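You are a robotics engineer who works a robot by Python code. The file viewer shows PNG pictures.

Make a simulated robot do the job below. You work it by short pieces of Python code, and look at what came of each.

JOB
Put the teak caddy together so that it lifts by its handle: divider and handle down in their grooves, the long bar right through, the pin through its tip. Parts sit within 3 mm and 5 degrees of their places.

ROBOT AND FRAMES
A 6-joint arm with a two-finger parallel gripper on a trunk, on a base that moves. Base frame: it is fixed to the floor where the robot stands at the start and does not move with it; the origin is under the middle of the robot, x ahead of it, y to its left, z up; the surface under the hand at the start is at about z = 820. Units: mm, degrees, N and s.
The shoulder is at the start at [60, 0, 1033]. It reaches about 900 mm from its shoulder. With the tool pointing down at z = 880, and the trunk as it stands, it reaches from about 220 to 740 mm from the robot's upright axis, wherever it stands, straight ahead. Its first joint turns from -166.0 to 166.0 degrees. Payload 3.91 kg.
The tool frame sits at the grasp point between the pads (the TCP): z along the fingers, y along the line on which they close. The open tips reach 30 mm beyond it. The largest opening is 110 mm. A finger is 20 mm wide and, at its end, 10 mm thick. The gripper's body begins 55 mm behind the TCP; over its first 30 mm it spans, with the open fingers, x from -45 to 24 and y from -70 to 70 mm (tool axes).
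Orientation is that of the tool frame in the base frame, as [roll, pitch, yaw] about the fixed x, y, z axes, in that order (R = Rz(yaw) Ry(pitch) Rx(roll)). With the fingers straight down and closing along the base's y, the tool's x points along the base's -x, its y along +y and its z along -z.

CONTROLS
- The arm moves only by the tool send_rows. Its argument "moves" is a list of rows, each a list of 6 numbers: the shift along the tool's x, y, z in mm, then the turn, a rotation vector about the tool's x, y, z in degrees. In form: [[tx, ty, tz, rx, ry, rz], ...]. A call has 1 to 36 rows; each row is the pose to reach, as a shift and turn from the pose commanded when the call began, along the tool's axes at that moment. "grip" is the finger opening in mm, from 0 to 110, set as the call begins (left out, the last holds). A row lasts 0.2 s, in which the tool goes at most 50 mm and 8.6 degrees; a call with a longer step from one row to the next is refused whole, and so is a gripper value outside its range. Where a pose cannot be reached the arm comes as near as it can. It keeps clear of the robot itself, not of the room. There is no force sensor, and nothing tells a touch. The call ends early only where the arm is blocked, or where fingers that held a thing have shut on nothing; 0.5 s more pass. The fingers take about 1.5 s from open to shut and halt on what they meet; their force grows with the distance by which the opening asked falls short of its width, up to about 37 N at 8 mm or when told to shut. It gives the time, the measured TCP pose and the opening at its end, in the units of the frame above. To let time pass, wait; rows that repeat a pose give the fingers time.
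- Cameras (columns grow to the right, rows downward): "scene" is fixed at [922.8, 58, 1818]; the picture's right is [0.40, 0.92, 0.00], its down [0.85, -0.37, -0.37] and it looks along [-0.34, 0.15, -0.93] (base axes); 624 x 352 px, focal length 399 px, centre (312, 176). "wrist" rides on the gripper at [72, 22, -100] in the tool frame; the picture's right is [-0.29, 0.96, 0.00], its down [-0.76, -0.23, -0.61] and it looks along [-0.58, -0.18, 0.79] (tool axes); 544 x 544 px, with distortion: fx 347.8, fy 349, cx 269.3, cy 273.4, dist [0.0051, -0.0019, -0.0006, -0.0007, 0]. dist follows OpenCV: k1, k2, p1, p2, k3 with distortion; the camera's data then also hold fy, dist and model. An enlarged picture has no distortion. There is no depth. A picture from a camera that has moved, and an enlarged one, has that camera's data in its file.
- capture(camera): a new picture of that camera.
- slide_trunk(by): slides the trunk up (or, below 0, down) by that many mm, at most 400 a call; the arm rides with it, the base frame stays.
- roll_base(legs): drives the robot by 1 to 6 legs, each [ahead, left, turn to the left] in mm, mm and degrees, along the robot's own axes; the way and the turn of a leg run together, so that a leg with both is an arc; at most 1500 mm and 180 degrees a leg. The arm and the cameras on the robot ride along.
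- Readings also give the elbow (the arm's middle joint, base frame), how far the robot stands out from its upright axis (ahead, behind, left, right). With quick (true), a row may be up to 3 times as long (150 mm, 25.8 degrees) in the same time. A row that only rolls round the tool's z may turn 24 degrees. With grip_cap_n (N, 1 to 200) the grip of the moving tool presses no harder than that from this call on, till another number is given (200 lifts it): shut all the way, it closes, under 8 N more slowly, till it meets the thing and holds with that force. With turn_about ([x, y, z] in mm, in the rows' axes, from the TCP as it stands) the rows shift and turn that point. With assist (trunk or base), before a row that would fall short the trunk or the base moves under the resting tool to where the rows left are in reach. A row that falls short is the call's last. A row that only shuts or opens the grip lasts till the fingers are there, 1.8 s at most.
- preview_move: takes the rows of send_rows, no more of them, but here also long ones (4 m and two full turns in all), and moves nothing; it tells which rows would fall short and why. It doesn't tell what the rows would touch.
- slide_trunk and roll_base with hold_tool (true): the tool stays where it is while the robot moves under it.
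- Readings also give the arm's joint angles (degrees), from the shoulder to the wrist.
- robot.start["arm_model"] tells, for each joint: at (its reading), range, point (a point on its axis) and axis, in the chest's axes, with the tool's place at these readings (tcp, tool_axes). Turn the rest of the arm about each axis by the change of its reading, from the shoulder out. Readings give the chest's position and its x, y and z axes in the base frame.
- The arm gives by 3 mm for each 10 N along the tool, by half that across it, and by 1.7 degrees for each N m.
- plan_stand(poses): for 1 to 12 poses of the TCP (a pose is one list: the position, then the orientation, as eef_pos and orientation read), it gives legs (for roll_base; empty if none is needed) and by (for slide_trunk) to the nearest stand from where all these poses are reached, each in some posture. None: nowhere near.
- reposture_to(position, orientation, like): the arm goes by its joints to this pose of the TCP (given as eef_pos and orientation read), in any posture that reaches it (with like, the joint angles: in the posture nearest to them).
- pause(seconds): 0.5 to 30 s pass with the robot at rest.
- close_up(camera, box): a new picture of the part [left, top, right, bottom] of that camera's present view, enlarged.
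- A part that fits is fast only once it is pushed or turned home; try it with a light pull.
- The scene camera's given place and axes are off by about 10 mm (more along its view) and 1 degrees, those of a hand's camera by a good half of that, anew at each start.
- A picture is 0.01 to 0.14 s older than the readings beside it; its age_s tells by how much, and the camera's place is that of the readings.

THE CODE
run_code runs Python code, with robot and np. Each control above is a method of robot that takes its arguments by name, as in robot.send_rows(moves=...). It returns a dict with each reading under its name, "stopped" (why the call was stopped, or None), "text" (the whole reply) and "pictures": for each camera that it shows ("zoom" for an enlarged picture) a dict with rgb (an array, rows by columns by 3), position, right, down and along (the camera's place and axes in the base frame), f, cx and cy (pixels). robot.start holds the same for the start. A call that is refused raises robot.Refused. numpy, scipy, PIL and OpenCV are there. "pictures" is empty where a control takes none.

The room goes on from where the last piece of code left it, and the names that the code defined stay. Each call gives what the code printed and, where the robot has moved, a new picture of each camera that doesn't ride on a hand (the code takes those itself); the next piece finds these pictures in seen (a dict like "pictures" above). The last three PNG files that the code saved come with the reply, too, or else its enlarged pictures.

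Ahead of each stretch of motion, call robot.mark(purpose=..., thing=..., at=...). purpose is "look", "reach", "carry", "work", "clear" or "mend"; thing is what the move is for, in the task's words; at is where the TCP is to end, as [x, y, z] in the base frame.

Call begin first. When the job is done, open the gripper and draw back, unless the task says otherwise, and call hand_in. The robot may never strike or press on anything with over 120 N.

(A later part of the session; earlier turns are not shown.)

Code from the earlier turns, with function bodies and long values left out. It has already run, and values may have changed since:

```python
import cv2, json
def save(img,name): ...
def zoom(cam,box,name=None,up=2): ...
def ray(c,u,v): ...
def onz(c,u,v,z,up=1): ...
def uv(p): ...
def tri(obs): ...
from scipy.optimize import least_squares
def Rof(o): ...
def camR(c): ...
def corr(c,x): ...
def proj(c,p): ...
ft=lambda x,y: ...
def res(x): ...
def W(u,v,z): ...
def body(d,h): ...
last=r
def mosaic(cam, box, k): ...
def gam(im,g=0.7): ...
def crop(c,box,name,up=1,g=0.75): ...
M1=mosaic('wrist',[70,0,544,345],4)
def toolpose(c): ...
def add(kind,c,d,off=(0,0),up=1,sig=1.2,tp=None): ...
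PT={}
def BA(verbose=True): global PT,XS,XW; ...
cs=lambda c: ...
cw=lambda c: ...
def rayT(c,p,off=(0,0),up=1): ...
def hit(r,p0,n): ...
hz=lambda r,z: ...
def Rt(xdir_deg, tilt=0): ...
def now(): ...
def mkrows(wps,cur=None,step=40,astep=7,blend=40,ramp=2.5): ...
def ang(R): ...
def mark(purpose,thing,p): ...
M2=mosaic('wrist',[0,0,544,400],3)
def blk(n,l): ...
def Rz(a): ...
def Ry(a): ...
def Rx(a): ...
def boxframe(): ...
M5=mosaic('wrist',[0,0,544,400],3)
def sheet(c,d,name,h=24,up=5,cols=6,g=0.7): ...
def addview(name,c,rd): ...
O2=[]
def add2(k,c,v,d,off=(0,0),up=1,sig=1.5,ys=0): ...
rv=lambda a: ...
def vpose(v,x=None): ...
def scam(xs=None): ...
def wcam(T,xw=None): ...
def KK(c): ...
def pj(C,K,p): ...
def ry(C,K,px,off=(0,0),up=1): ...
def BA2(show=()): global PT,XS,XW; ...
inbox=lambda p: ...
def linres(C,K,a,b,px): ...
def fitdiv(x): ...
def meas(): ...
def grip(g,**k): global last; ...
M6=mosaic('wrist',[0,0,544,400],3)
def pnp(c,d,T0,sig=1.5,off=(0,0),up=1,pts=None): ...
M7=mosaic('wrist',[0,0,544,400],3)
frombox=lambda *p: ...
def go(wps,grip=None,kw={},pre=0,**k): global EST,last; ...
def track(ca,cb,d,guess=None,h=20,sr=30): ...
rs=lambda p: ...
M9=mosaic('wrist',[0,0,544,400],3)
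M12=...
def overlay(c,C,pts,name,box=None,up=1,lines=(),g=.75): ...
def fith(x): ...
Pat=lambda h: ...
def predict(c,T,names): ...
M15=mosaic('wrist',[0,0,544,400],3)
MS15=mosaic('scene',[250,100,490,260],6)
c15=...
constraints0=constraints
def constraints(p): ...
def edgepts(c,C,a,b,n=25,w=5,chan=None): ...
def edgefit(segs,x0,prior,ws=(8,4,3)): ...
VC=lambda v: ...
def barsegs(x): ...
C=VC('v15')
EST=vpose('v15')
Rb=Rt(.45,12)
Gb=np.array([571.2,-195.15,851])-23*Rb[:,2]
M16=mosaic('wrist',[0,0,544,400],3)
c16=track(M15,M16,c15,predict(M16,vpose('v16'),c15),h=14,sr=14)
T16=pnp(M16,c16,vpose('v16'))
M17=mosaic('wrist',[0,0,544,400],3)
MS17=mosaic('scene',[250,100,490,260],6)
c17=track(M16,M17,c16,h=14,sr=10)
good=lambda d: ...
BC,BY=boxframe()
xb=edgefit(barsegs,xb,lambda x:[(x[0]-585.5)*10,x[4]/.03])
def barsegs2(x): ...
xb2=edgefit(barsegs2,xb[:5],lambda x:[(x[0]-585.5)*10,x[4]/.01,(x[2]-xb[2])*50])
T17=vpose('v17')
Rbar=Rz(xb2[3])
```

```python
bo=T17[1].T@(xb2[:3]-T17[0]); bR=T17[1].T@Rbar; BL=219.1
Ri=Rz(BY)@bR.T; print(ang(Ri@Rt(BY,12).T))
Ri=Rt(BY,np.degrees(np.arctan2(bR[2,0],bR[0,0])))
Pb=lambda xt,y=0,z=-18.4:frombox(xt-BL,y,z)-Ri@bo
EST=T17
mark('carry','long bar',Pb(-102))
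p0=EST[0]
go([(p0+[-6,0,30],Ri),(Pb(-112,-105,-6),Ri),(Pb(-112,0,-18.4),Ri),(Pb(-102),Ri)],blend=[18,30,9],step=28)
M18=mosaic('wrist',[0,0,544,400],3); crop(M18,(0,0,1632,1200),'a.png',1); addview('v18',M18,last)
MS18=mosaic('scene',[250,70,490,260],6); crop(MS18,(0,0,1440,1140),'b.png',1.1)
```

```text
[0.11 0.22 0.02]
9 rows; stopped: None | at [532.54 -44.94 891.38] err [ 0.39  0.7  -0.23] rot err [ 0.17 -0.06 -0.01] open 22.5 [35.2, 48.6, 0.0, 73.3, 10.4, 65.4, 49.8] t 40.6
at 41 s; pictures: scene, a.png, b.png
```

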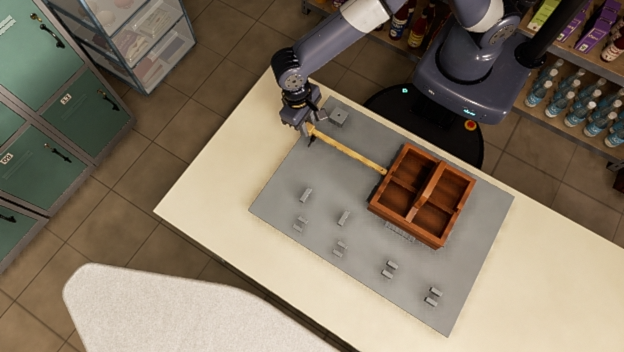

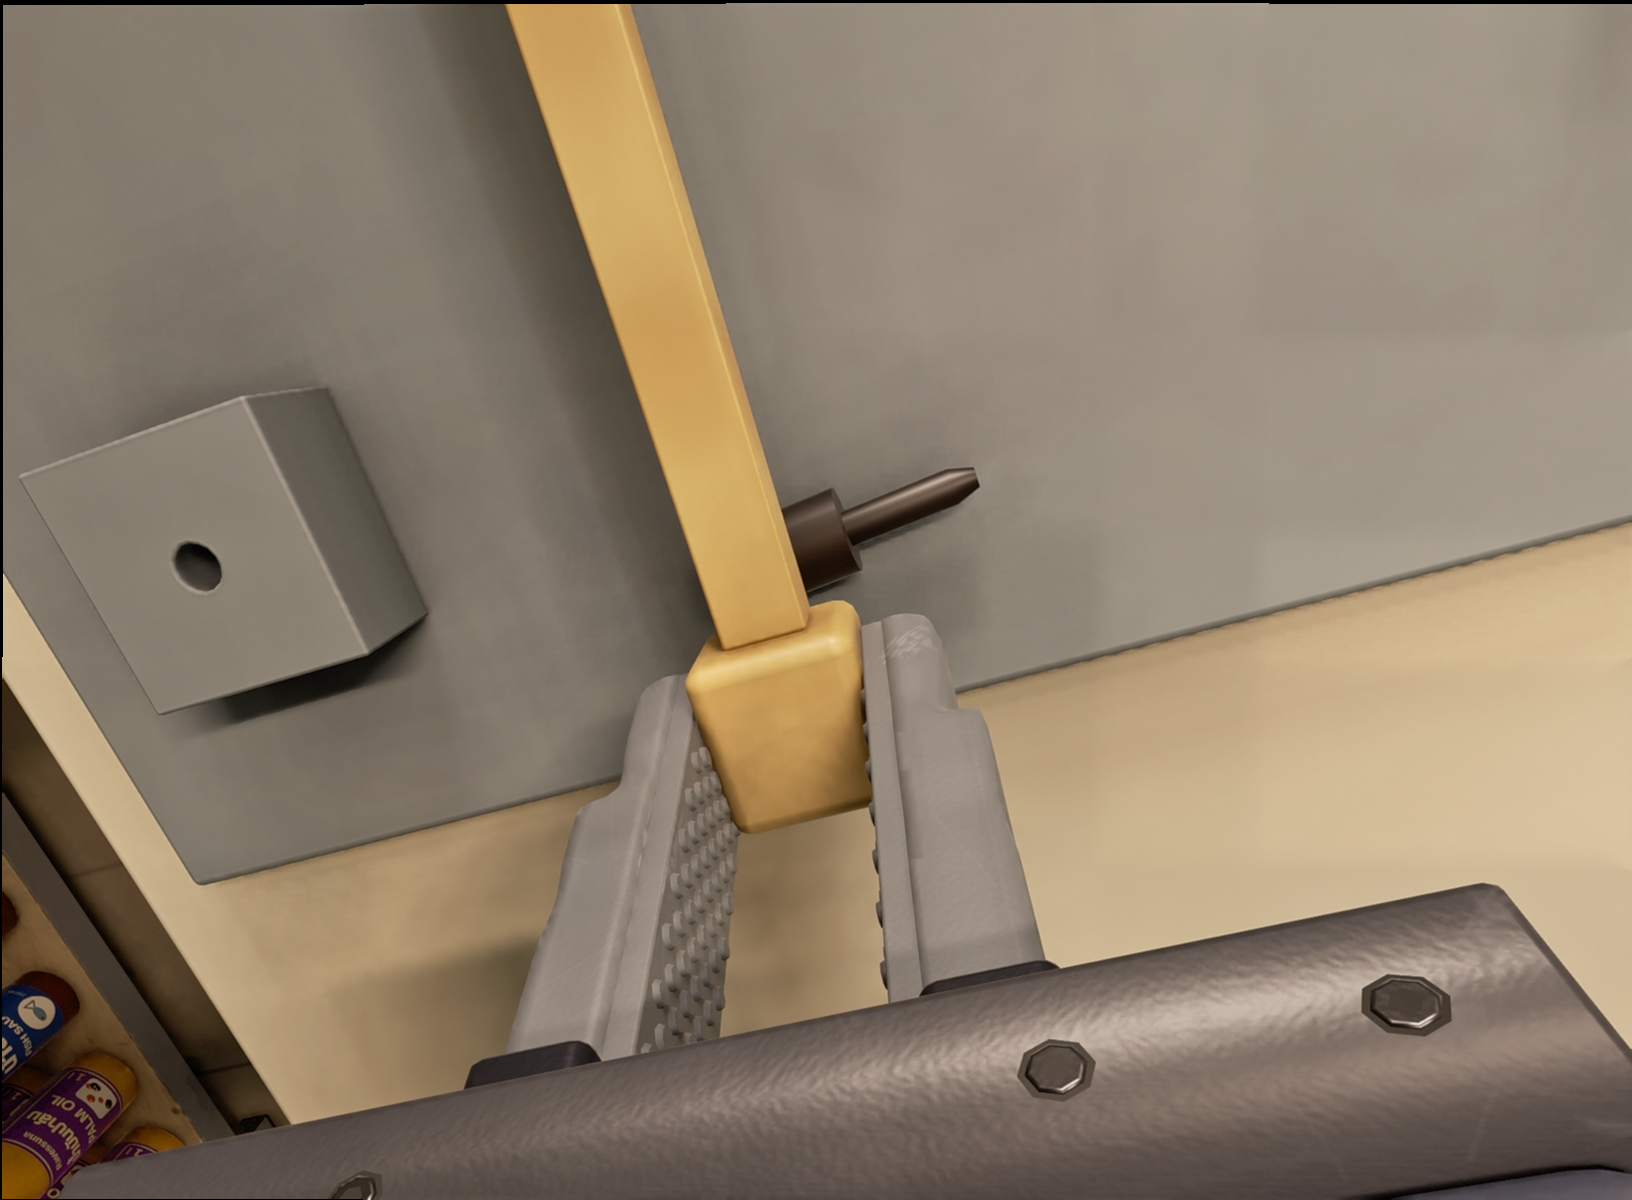

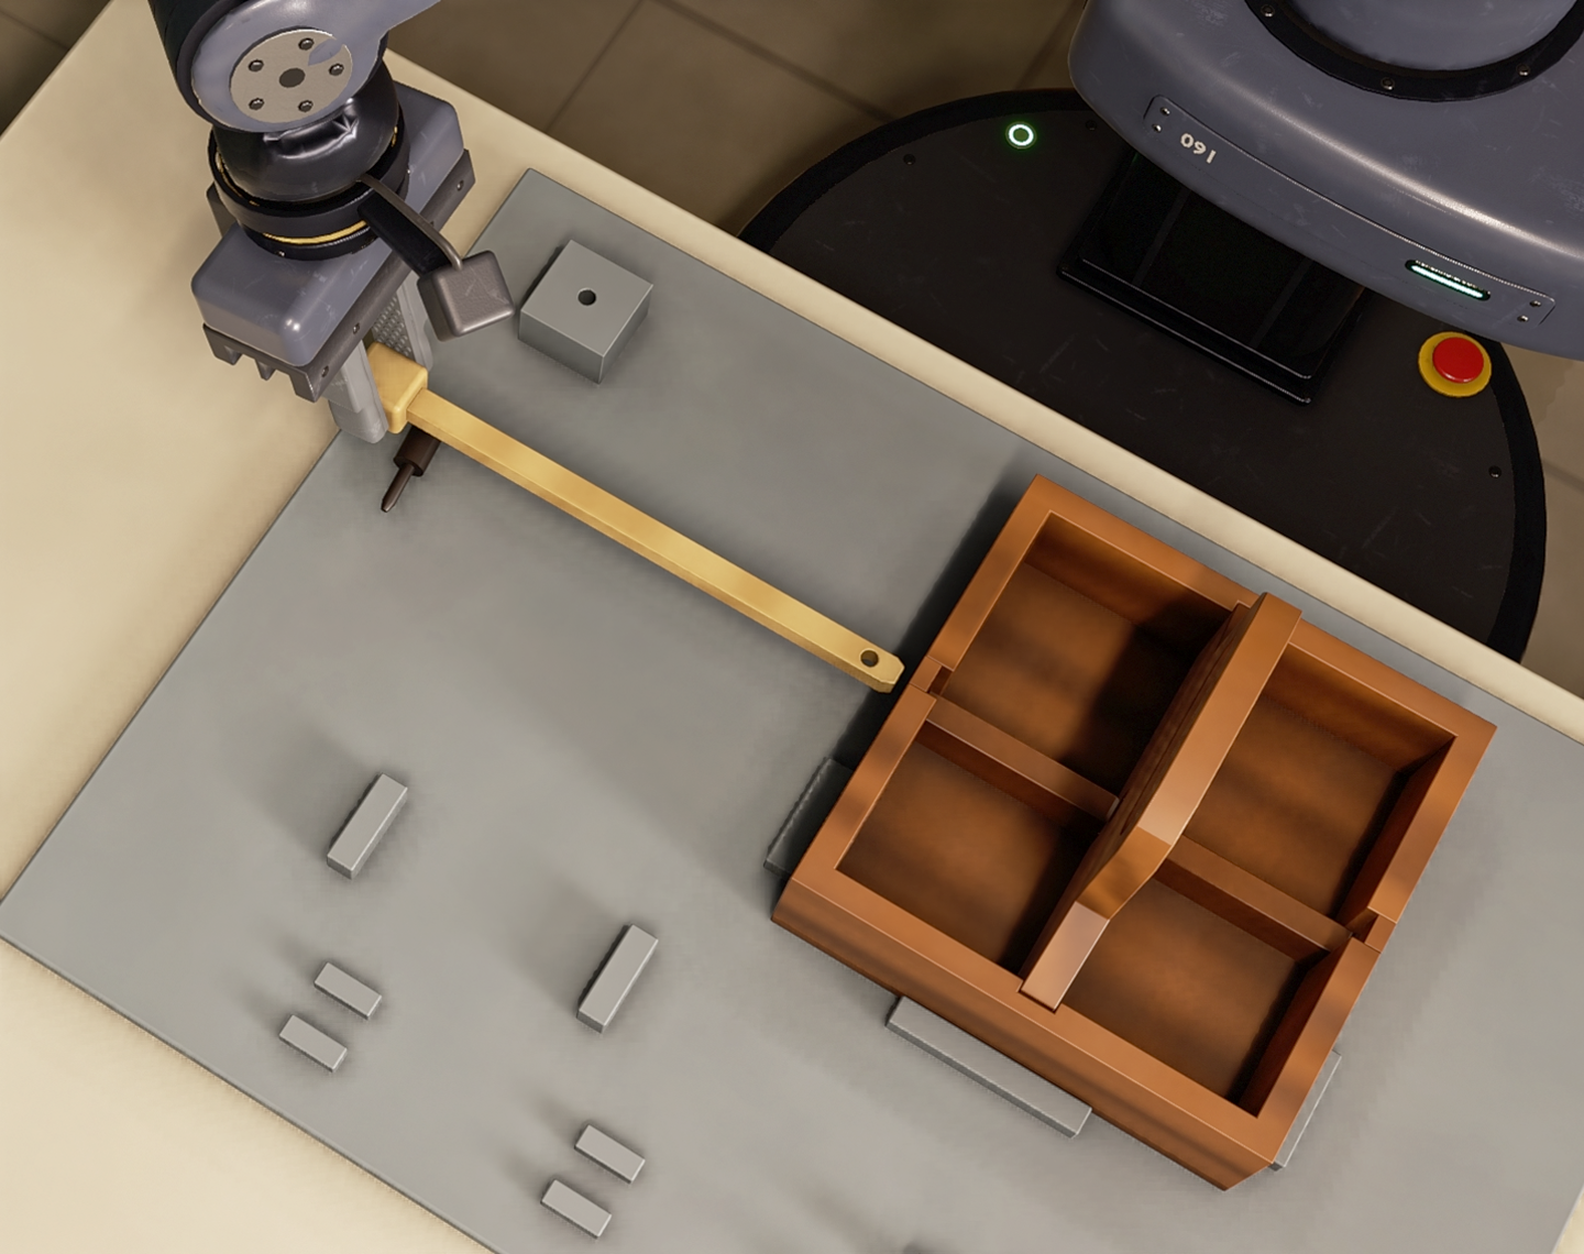

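```python
c18=dict(s_pp=(19,477),s_pm=(244,397),s_mm=(367,656),s_mp=(160,715),s_h=(197,566),sb_pm=(327,387),m_mp=(199,884),ptip=(977,477))
add2('w',M18,'v18',c18); add2('s',MS18,None,dict(m_mp=(529,167)),up=1.1); add2('w',M1,'v1',dict(m_mp=(81,103)),(0,380),1.5)
add2('s',MS18,'v18',dict(T_f1=(461,185),T_f3=(356,328),T_f4=(325,371)),up=1.1,sig=1.2)
BA2(('pt','bar','s_h')); BC,BY=boxframe(); print(BC,BY)
xb=edgefit(barsegs,xb,lambda x:[(x[0]-585.5)*10,x[4]/.01]); print(xb)
xb2=edgefit(barsegs2,xb2,lambda x:[(x[0]-585.5)*10,x[4]/.01,(x[2]-xb[2])*50])
T17=vpose('v17'); bo=T17[1].T@(xb2[:3]-T17[0]); bR=T17[1].T@Rz(xb2[3])
T18=vpose('v18'); o=T18[0]+T18[1]@bo; R=T18[1]@bR
print('by kinematics: root',inbox(o),'tip',inbox(o+R[:,0]*BL),ang(Rz(-BY)@R))
def offs(c,C,o,R,y,z,a,b,w=4):
    A,B=o+R@[a,y*xb[5],z*xb[6]],o+R@[b,y*xb[5],z*xb[6]]; e=edgepts(c,C,A,B,n=60,w=w); pa,pb=pj(C,c,A),pj(C,c,B); d=(pb-pa)/np.linalg.norm(pb-pa)
    t=(e-pa)@d/np.linalg.norm(pb-pa); r=(e-pa)@[-d[1],d[0]]; k=least_squares(lambda k:k[0]*(1-t)+k[1]*t-r,[0,0],loss='soft_l1',f_scale=.2).x; return k
for nm,c,v in (('17',M17,'v17'),('18',M18,'v18')):
    T=vpose(v); o_,R_=T[0]+T[1]@bo,T[1]@bR; print('wrist',nm,offs(c,wcam(T),o_,R_,1,1,5,75),offs(c,wcam(T),o_,R_,-1,-1,8,75))
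for nm,c,v in (('17',MS17,'v17'),('18',MS18,'v18')):
    T=vpose(v); o_,R_=T[0]+T[1]@bo,T[1]@bR; print('scene',nm,offs(c,scam(),o_,R_,1,1,20,210),offs(c,scam(),o_,R_,-1,-1,20,210))
print('hole',inbox(hz(ry(scam(),MS18,(870.5,657.5),up=1.1),(o+R@[206,0,xb[6]])[2])),inbox(o+R@[206.1,0,xb[6]]))
L=[[frombox(-96.8,y,z) for y,z in ((6.4,-13),(-6.4,-13),(-6.4,-23.8),(6.4,-23.8),(6.4,-13))],[frombox(-140,5.94,-13.7),frombox(-96,5.94,-13.7)],[frombox(-140,-5.94,-23.1),frombox(-96,-5.94,-23.1)]]
overlay(MS18,scam(),{},'a.png',(720,530,900,690),6,L)
```

```text
XS [ 3.42  1.75 15.38 -1.14  0.57 -0.34] [0.88 0.81 0.95 0.05 0.05 0.04]
XW [ 1.93 -1.41 -9.6   0.2  -0.25 -0.14] [0.18 0.43 0.55 0.05 0.05 0.04]
cost 79.8 rms 0.44
v13 [-0.7   0.41 -0.08  0.01  0.01 -0.02] [872.74 -42.43 998.67]
v14 [-0.09  0.22 -0.13  0.    0.   -0.01] [872.04 -42.07 958.12]
v15 [-0.8  -0.02  0.03 -0.05 -0.03  0.  ] [ 566.32 -196.36  926.04]
v16 [ 0.11 -0.14  0.49 -0.   -0.   -0.  ] [ 566.13 -195.42  873.07]
v17 [-0.13  0.17  0.08  0.03  0.02 -0.01] [ 566.31 -195.88  873.31]
v18 [-0.12 -0.15 -0.23  0.01  0.02 -0.01] [532.42 -45.09 891.16]
worst [('w', 'v0', 'T_mp', array([-0.56, -2.76])), ('w', 'v1', 'sb_pm', array([ 1.29, -2.01])), ('w', 'v2', 'T_mm', array([0.05, 2.34])), ('w', 'v1', 'm_mp', array([0.33, 1.57])), ('w', 'v5', 'hp_bp', array([-1.34,  0.36]))]
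barhole [ 791.58 -193.33  855.55] [0.29 0.23 0.71]
ptip [560.05 -78.71 838.53] [0.3  0.33 0.78]
s_h [581.87  39.96 856.64] [0.34 0.35 0.72]
[872.41 -42.8  887.54] 0.4679990949552058
edges [(25, 0.3), (25, 0.3), (22, 1.0), (25, 1.0), (23, 0.2), (25, 0.3), (24, -0.5), (19, 0.3), (24, -0.2), (25, -0.5), (25, -0.5)]
[ 585.5  -195.02  850.77    0.45    0.      5.95    4.71]
edges [(25, 0.3), (25, 0.3), (25, 0.0), (24, -0.1)]
by kinematics: root [-320.79    0.6   -18.92] tip [-101.69    0.5   -18.78] [ 0.07 -0.04 -0.03]
wrist 17 [ 0.02 -0.15] [ 0.06 -0.33]
wrist 18 [0.44 0.19] [ 0.17 -0.34]
scene 17 [ 0.71 -0.08] [ 0.51 -0.09]
scene 18 [0.81 0.46] [0.56 0.34]
hole [-114.89    0.82  -14.07] [-114.7     0.5   -14.07]
at 41 s; pictures: a.png
```

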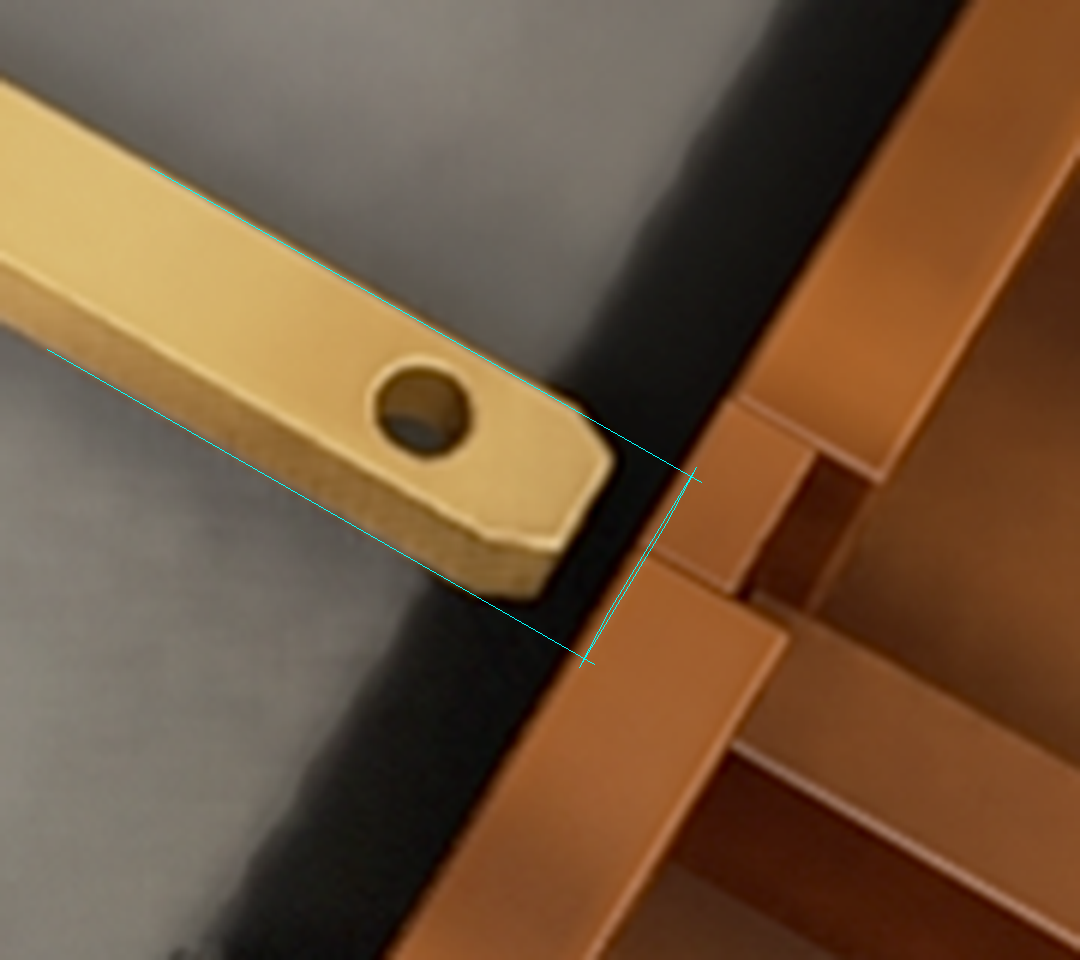

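```python
EST=(T18[0],EST[1]); Ri=EST[1]
ex=Rz(BY)[:,0]; ey=Rz(BY)[:,1]
Pb0=T18[0]-.45*ey+[0,0,.6]; Pb=lambda xt:Pb0+(xt+101.7)*ex
mark('work','long bar',Pb(122.3))
go([(Pb(-99),Ri),(Pb(-92.5),Ri)],step=4,blend=1,ramp=1.2)
def barlook(name,hole=True):
    M=mosaic('wrist',[0,0,544,400],3); addview(name,M,last); Ms=mosaic('scene',[250,70,490,260],6)
    T=vpose(name); print('wrist',offs(M,wcam(T),T[0]+T[1]@bo,T[1]@bR,1,1,5,75,w=8),'root',inbox(T[0]+T[1]@bo),'tip',inbox(T[0]+T[1]@(bo+bR[:,0]*BL)))
    return M,Ms
M19,MS19=barlook('v19')
c19=track(M18,M19,c18,predict(M19,vpose('v19'),c18),h=14,sr=12); T19=pnp(M19,c19,vpose('v19')); o=T19[0]+T19[1]@bo; R=T19[1]@bR; print(inbox(o),inbox(o+R[:,0]*BL))
hp=np.array((870.5,657.5))/1.1; q=track(MS18,MS19,dict(h=hp),dict(h=pj(scam(),MS19,o+R@[206,0,4.7])),h=10,sr=14); print(inbox(hz(ry(scam(),MS19,q['h']),BC[2]-13.7)))
overlay(MS19,scam(),{},'a.png',(720,530,900,690),6,L[1:])
```

```text
3 rows; stopped: None | at [540.99 -46.67 891.02] err [-0.64 -1.2  -0.74] rot err [ 0.14 -0.01  0.01] open 22.5 [34.3, 48.0, 0.0, 74.4, 10.6, 64.8, 50.4] t 41.6
wrist [0.5  0.18] root [-312.25   -1.05  -19.07] tip [-93.15  -1.06 -19.05]
pnp [ 0.16  0.84  0.37  0.03 -0.    0.  ] rms 0.61
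[-312.08   -0.2   -18.7 ] [-92.98  -0.19 -18.67]
[-106.36    0.05  -13.7 ]
at 42 s; pictures: scene, a.png
```

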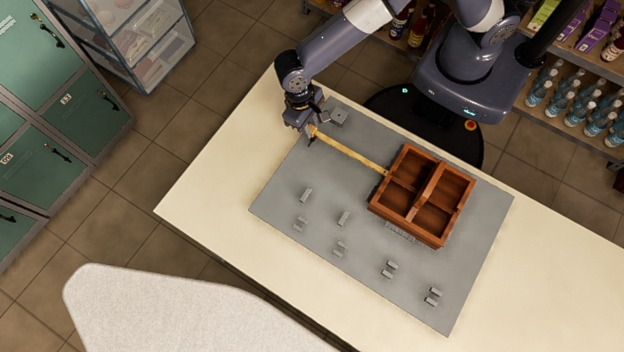

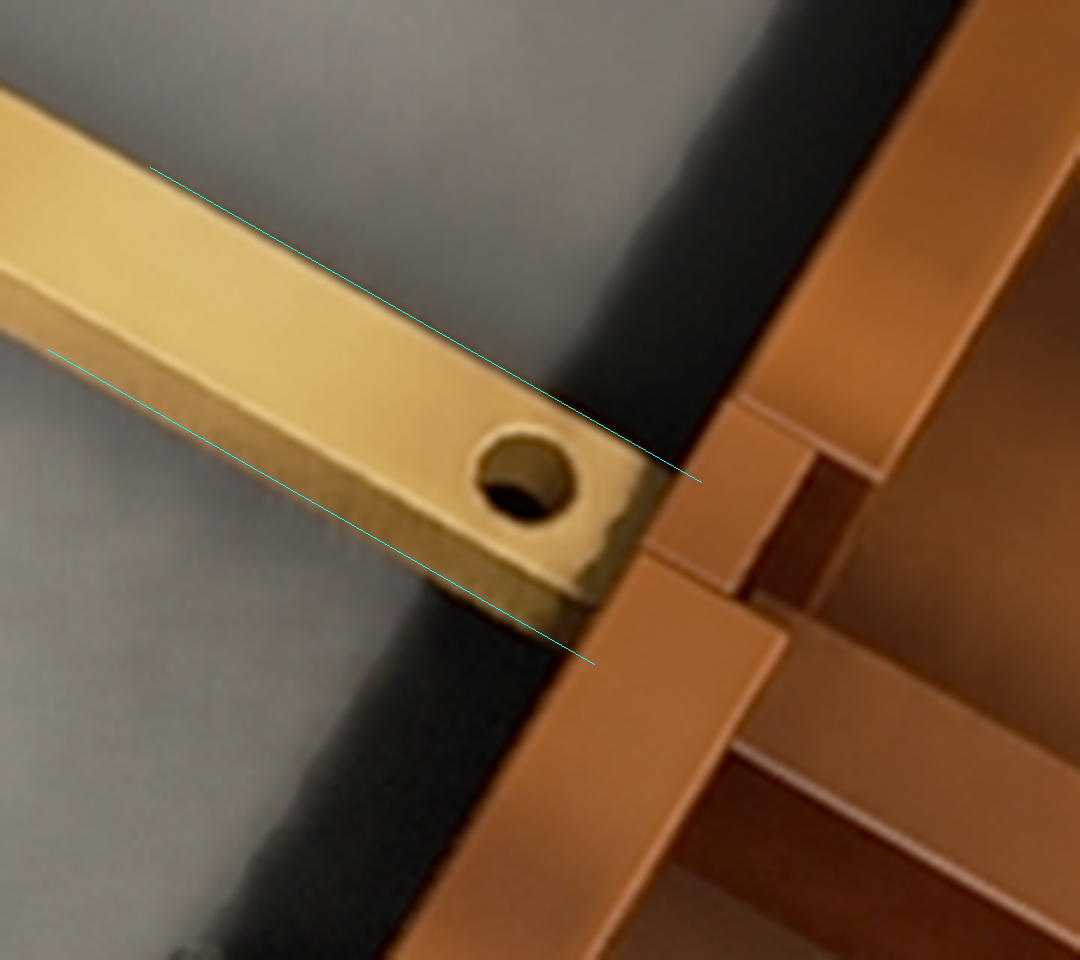

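```python
EST=(T19[0],Ri)
go([(Pb(-12)+[0,0,-.1],Ri)],step=16,ramp=3)
M20,MS20=barlook('v20')
T=vpose('v20'); o=T[0]+T[1]@bo; R=T[1]@bR
o0=frombox(-12-BL,0,-18.4); print('scene',offs(MS20,scam(),o0,Rz(BY),1,1,20,120),offs(MS20,scam(),o0,Rz(BY),1,1,150,210))
q=track(MS18,MS20,dict(h=hp),dict(h=pj(scam(),MS20,o+R@[206,0,4.7])),h=10,sr=14); print([inbox(hz(ry(scam(),MS20,p),BC[2]-13.7)) for p in q.values()])
L2=[[frombox(-140,5.94,-13.7),frombox(125,5.94,-13.7)],[frombox(-140,-5.94,-23.1),frombox(125,-5.94,-23.1)]]
overlay(MS20,scam(),{},'b.png',(760,540,1100,800),4,L2); crop(M20,(0,0,1632,1200),'a.png',.7)
```

```text
8 rows; stopped: None | at [623.53 -44.84 893.37] err [ 1.41 -0.03  1.72] rot err [ 0.09  0.06 -0.04] open 22.5 [26.3, 42.8, 0.0, 84.3, 12.2, 58.8, 56.8] t 43.7
wrist [0.63 0.26] root [-229.72    0.07  -16.74] tip [-10.62  -0.1  -16.97]
scene [-0.99 -0.91] [-1.02 -0.95]
[array([-24.67,   0.91, -13.7 ])]
at 44 s; pictures: scene, b.png, a.png
```

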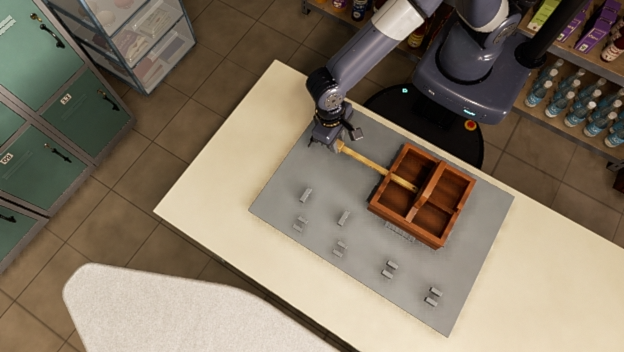

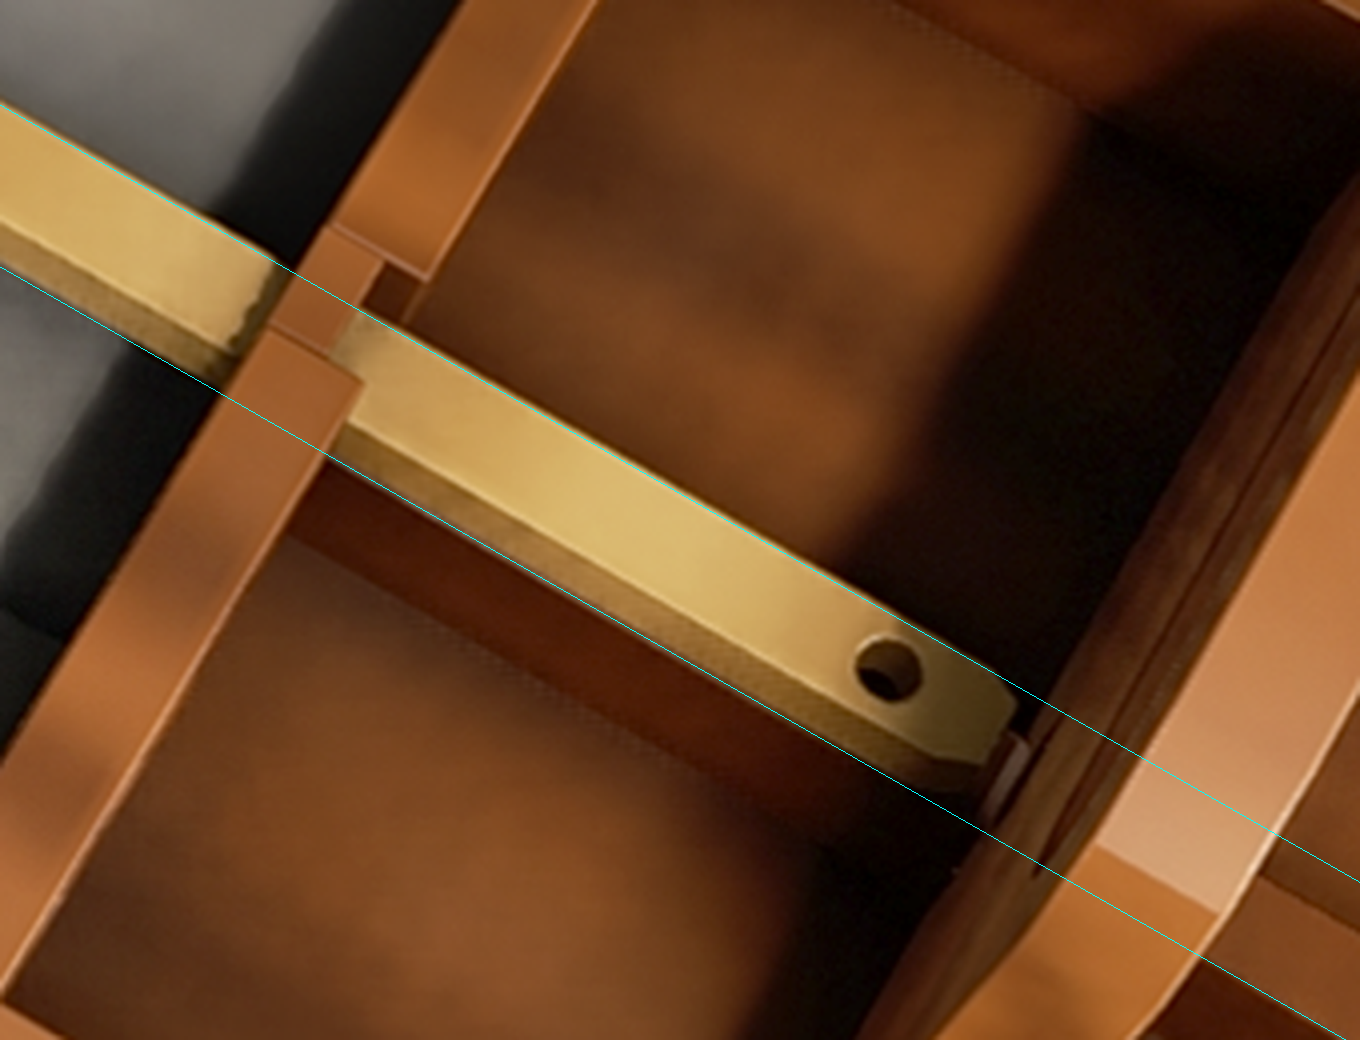

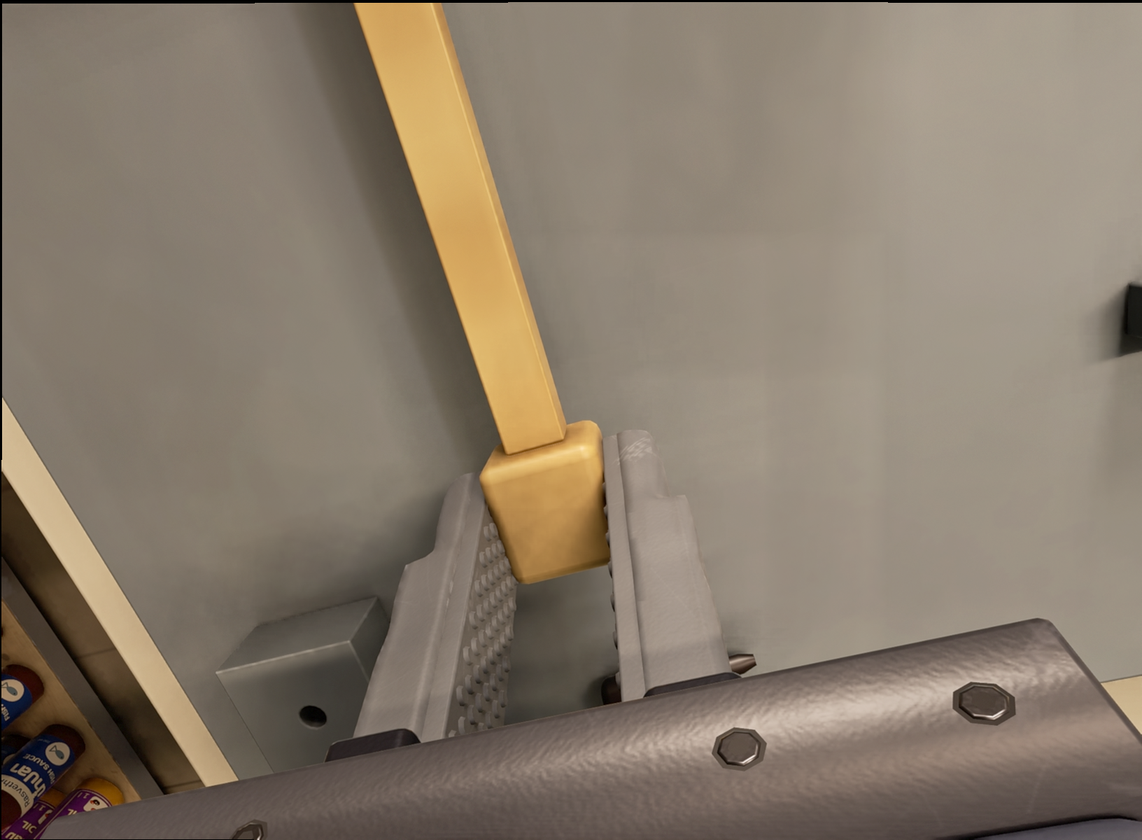

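```python
c20=dict(s_pp=(215,672),s_pm=(349,642),s_h=(313,716),sb_pm=(378,595),ptip=(755,661))
T20=pnp(M20,c20,vpose('v20'),up=.7,sig=2); o=T20[0]+T20[1]@bo; R=T20[1]@bR; print(inbox(o),inbox(o+R[:,0]*BL))
dz=float(np.clip(-18.5-inbox(o+R[:,0]*BL)[2],-.8,-.3)); print(dz)
Pb0=Pb0+[0,0,dz-.1]-.1*ey
go([(Pb(-9),Ri),(Pb(-1.5),Ri)],step=4.5,blend=1,ramp=1.2)
M21,MS21=barlook('v21')
T=vpose('v21'); o=T[0]+T[1]@bo; R=T[1]@bR
o0=frombox(-1.5-BL,0,-18.4); print('scene',offs(MS21,scam(),o0,Rz(BY),1,1,20,110),offs(MS21,scam(),o0,Rz(BY),1,1,140,200))
q=track(MS20,MS21,dict(h=q['h']),dict(h=pj(scam(),MS21,o+R@[206,0,4.7])),h=9,sr=14); print([inbox(hz(ry(scam(),MS21,p),BC[2]-13.7)) for p in q.values()])
ref=dict(ht=np.array((1141,830))/1.1,he=np.array((1057,1008))/1.1,b1=np.array((1036,474))/1.1,b2=np.array((1496,726))/1.1)
print({n:p-ref[n] for n,p in track(MS18,MS21,ref,h=12,sr=10).items()})
overlay(MS21,scam(),{},'b.png',(760,540,1100,800),4,L2)
```

```text
pnp [-0.82  0.25 -0.64  0.01 -0.    0.02] rms 0.84
[-230.54    0.34  -17.38] [-11.44   0.25 -17.61]
-0.8
3 rows; stopped: None | at [631.61 -44.32 892.01] err [-1.01  0.5   1.16] rot err [ 0.1  -0.12 -0.22] open 22.5 [25.4, 42.3, 0.0, 85.3, 12.6, 58.2, 57.5] t 44.5
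wrist [0.72 0.57] root [-221.57    0.46  -18.04] tip [ -2.47  -0.42 -17.59]
scene [-1.78 -1.25] [-1.22 -0.88]
[array([-15.58,   0.94, -13.7 ])]
{'ht': array([3.12, 1.97]), 'he': array([0.97, 0.67]), 'b1': array([-0.02, -0.05]), 'b2': array([0., 0.])}
at 45 s; pictures: scene, b.png
```

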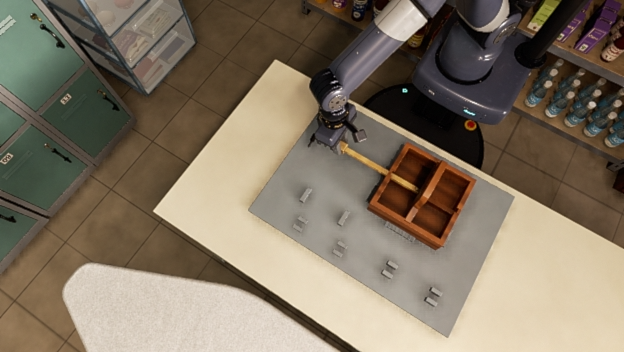

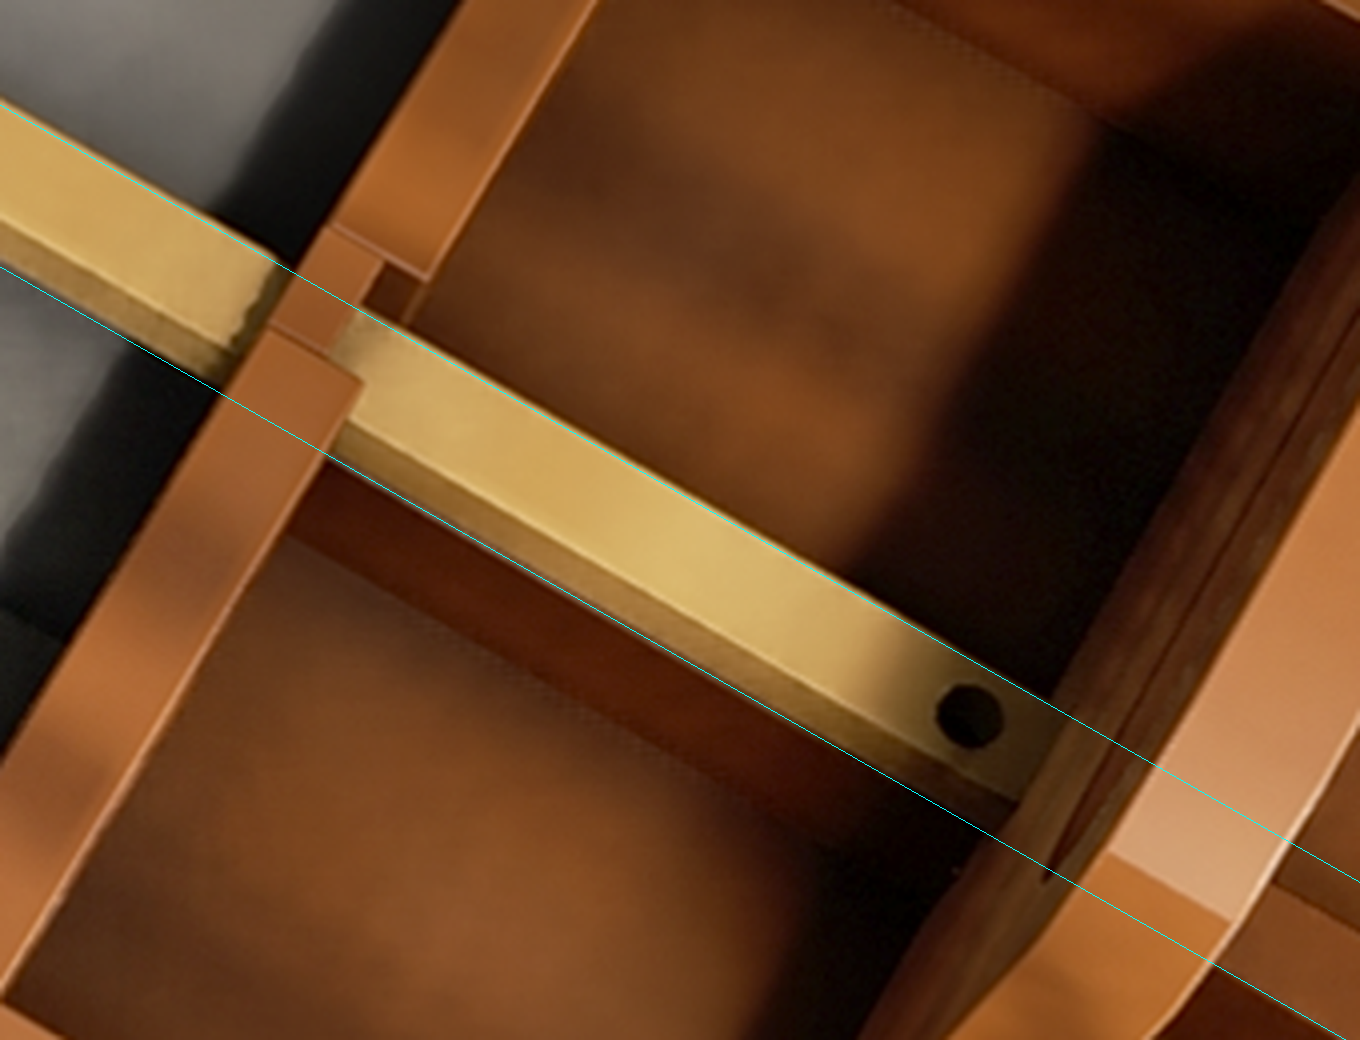

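```python
Pb0=Pb0+[0,0,-.4]-.45*ey
go([(Pb(-.5),Ri),(Pb(9),Ri)],step=4,blend=.5,ramp=1.5)
M22,MS22=barlook('v22')
T=vpose('v22'); o=T[0]+T[1]@bo; R=T[1]@bR
o0=frombox(9-BL,0,-18.4); print('scene',offs(MS22,scam(),o0,Rz(BY),1,1,20,100),offs(MS22,scam(),o0,Rz(BY),1,1,130,190))
print({n:p-ref[n] for n,p in track(MS18,MS22,ref,h=12,sr=10).items()})
hq=pj(scam(),MS21,frombox(-2.6-BL,-6,-13.7)); q2=track(MS21,MS22,dict(h=hq),dict(h=pj(scam(),MS22,frombox(9-BL,-6,-13.7))),h=14,sr=20); print([inbox(hz(ry(scam(),MS22,p),BC[2]-13.7))+[BL,6,0] for p in q2.values()])
overlay(MS22,scam(),{},'b.png',(760,540,1100,800),4,L2)
```

```text
4 rows; stopped: None | at [644.12 -45.67 891.39] err [ 1.   -0.48  0.93] rot err [ 0.07 -0.38 -0.08] open 22.5 [24.2, 42.1, 0.0, 86.1, 13.1, 57.6, 58.2] t 45.7
wrist [0.65 0.62] root [-208.96   -0.95  -18.57] tip [ 10.13  -1.31 -17.12]
scene [0.49 0.17] [ 0.07 -0.23]
{'ht': array([0.9, 1. ]), 'he': array([0.67, 0.64]), 'b1': array([-0.02, -0.05]), 'b2': array([-0., -0.])}
[array([  9. ,  -1. , -13.7])]
at 46 s; pictures: scene, b.png
```

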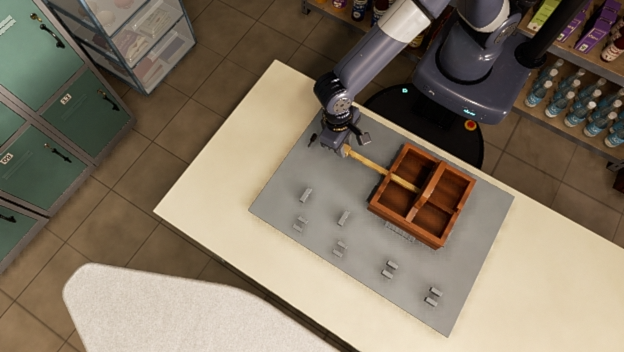

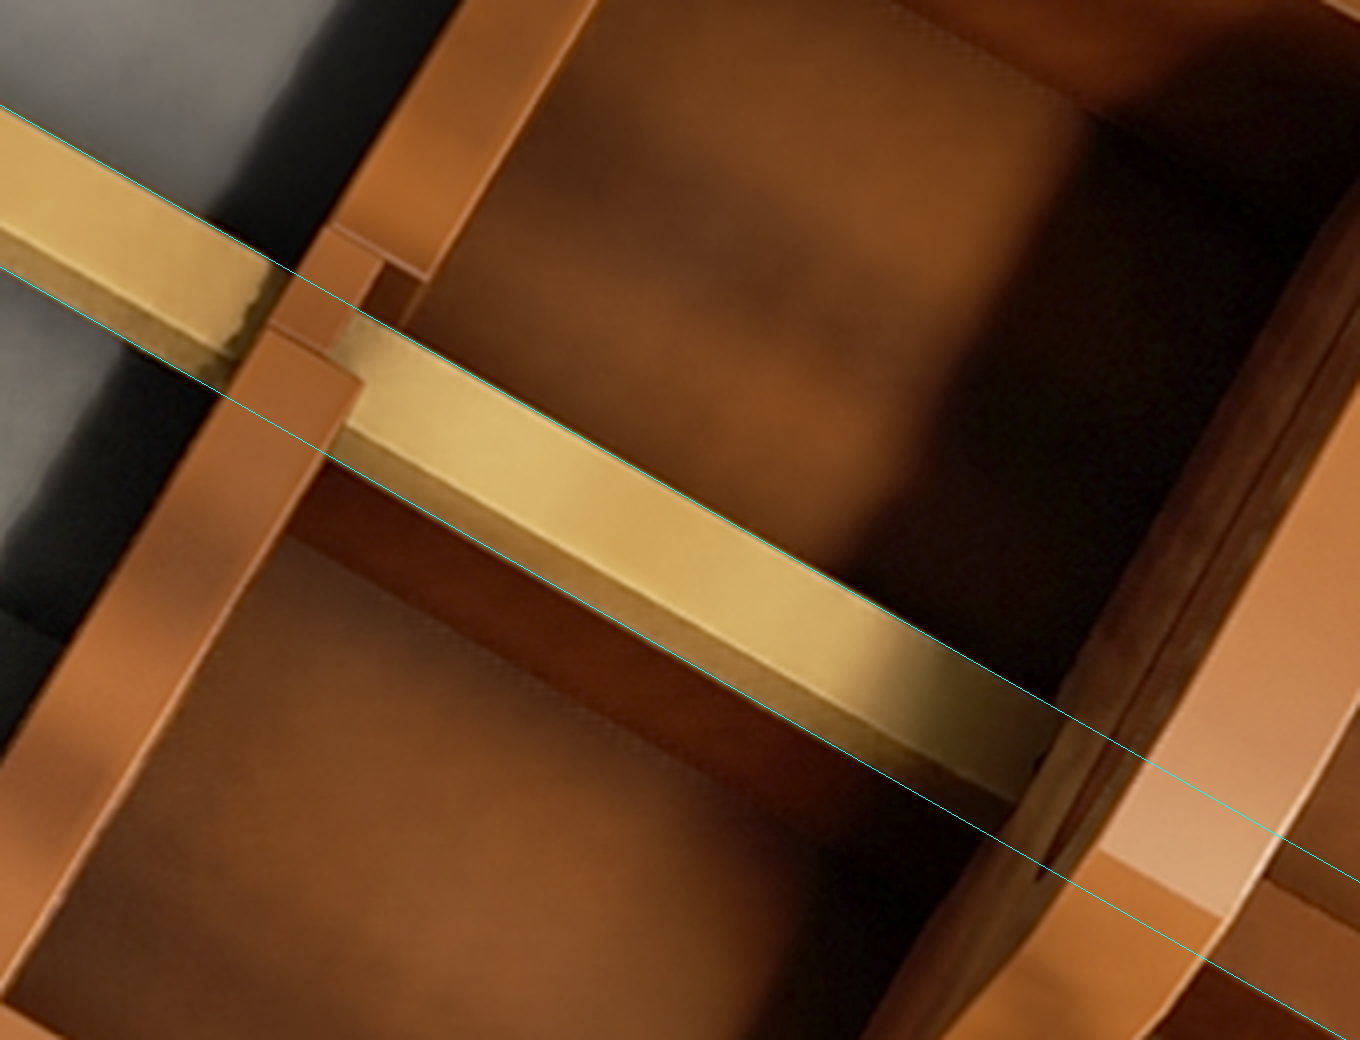

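```python
go([(Pb(82),Ri)],step=14,ramp=3)
M23,MS23=barlook('v23')
o0=frombox(82-BL,0,-18.4); print('scene',offs(MS23,scam(),o0,Rz(BY),1,1,60,120),offs(MS23,scam(),o0,Rz(BY),1,1,165,212))
print({n:p-ref[n] for n,p in track(MS18,MS23,ref,h=12,sr=10).items()})
overlay(MS23,scam(),{},'b.png',(760,540,1340,920),2.5,L2); crop(M23,(0,0,1632,1200),'a.png',1)
```

```text
8 rows; stopped: None | at [717.78 -44.5  891.4 ] err [1.65 0.09 0.94] rot err [ 0.12 -0.24 -0.13] open 22.5 [15.4, 39.1, 0.0, 91.4, 14.4, 53.6, 65.6] t 47.7
wrist [0.59 0.18] root [-135.36   -0.38  -18.61] tip [ 83.74  -0.89 -17.69]
scene [0.51 0.46] [0.5 0.5]
{'ht': array([0.68, 1.8 ]), 'he': array([0.81, 1.15]), 'b1': array([-0.02, -0.02]), 'b2': array([-0.01,  0.01])}
at 48 s; pictures: scene, b.png, a.png
```

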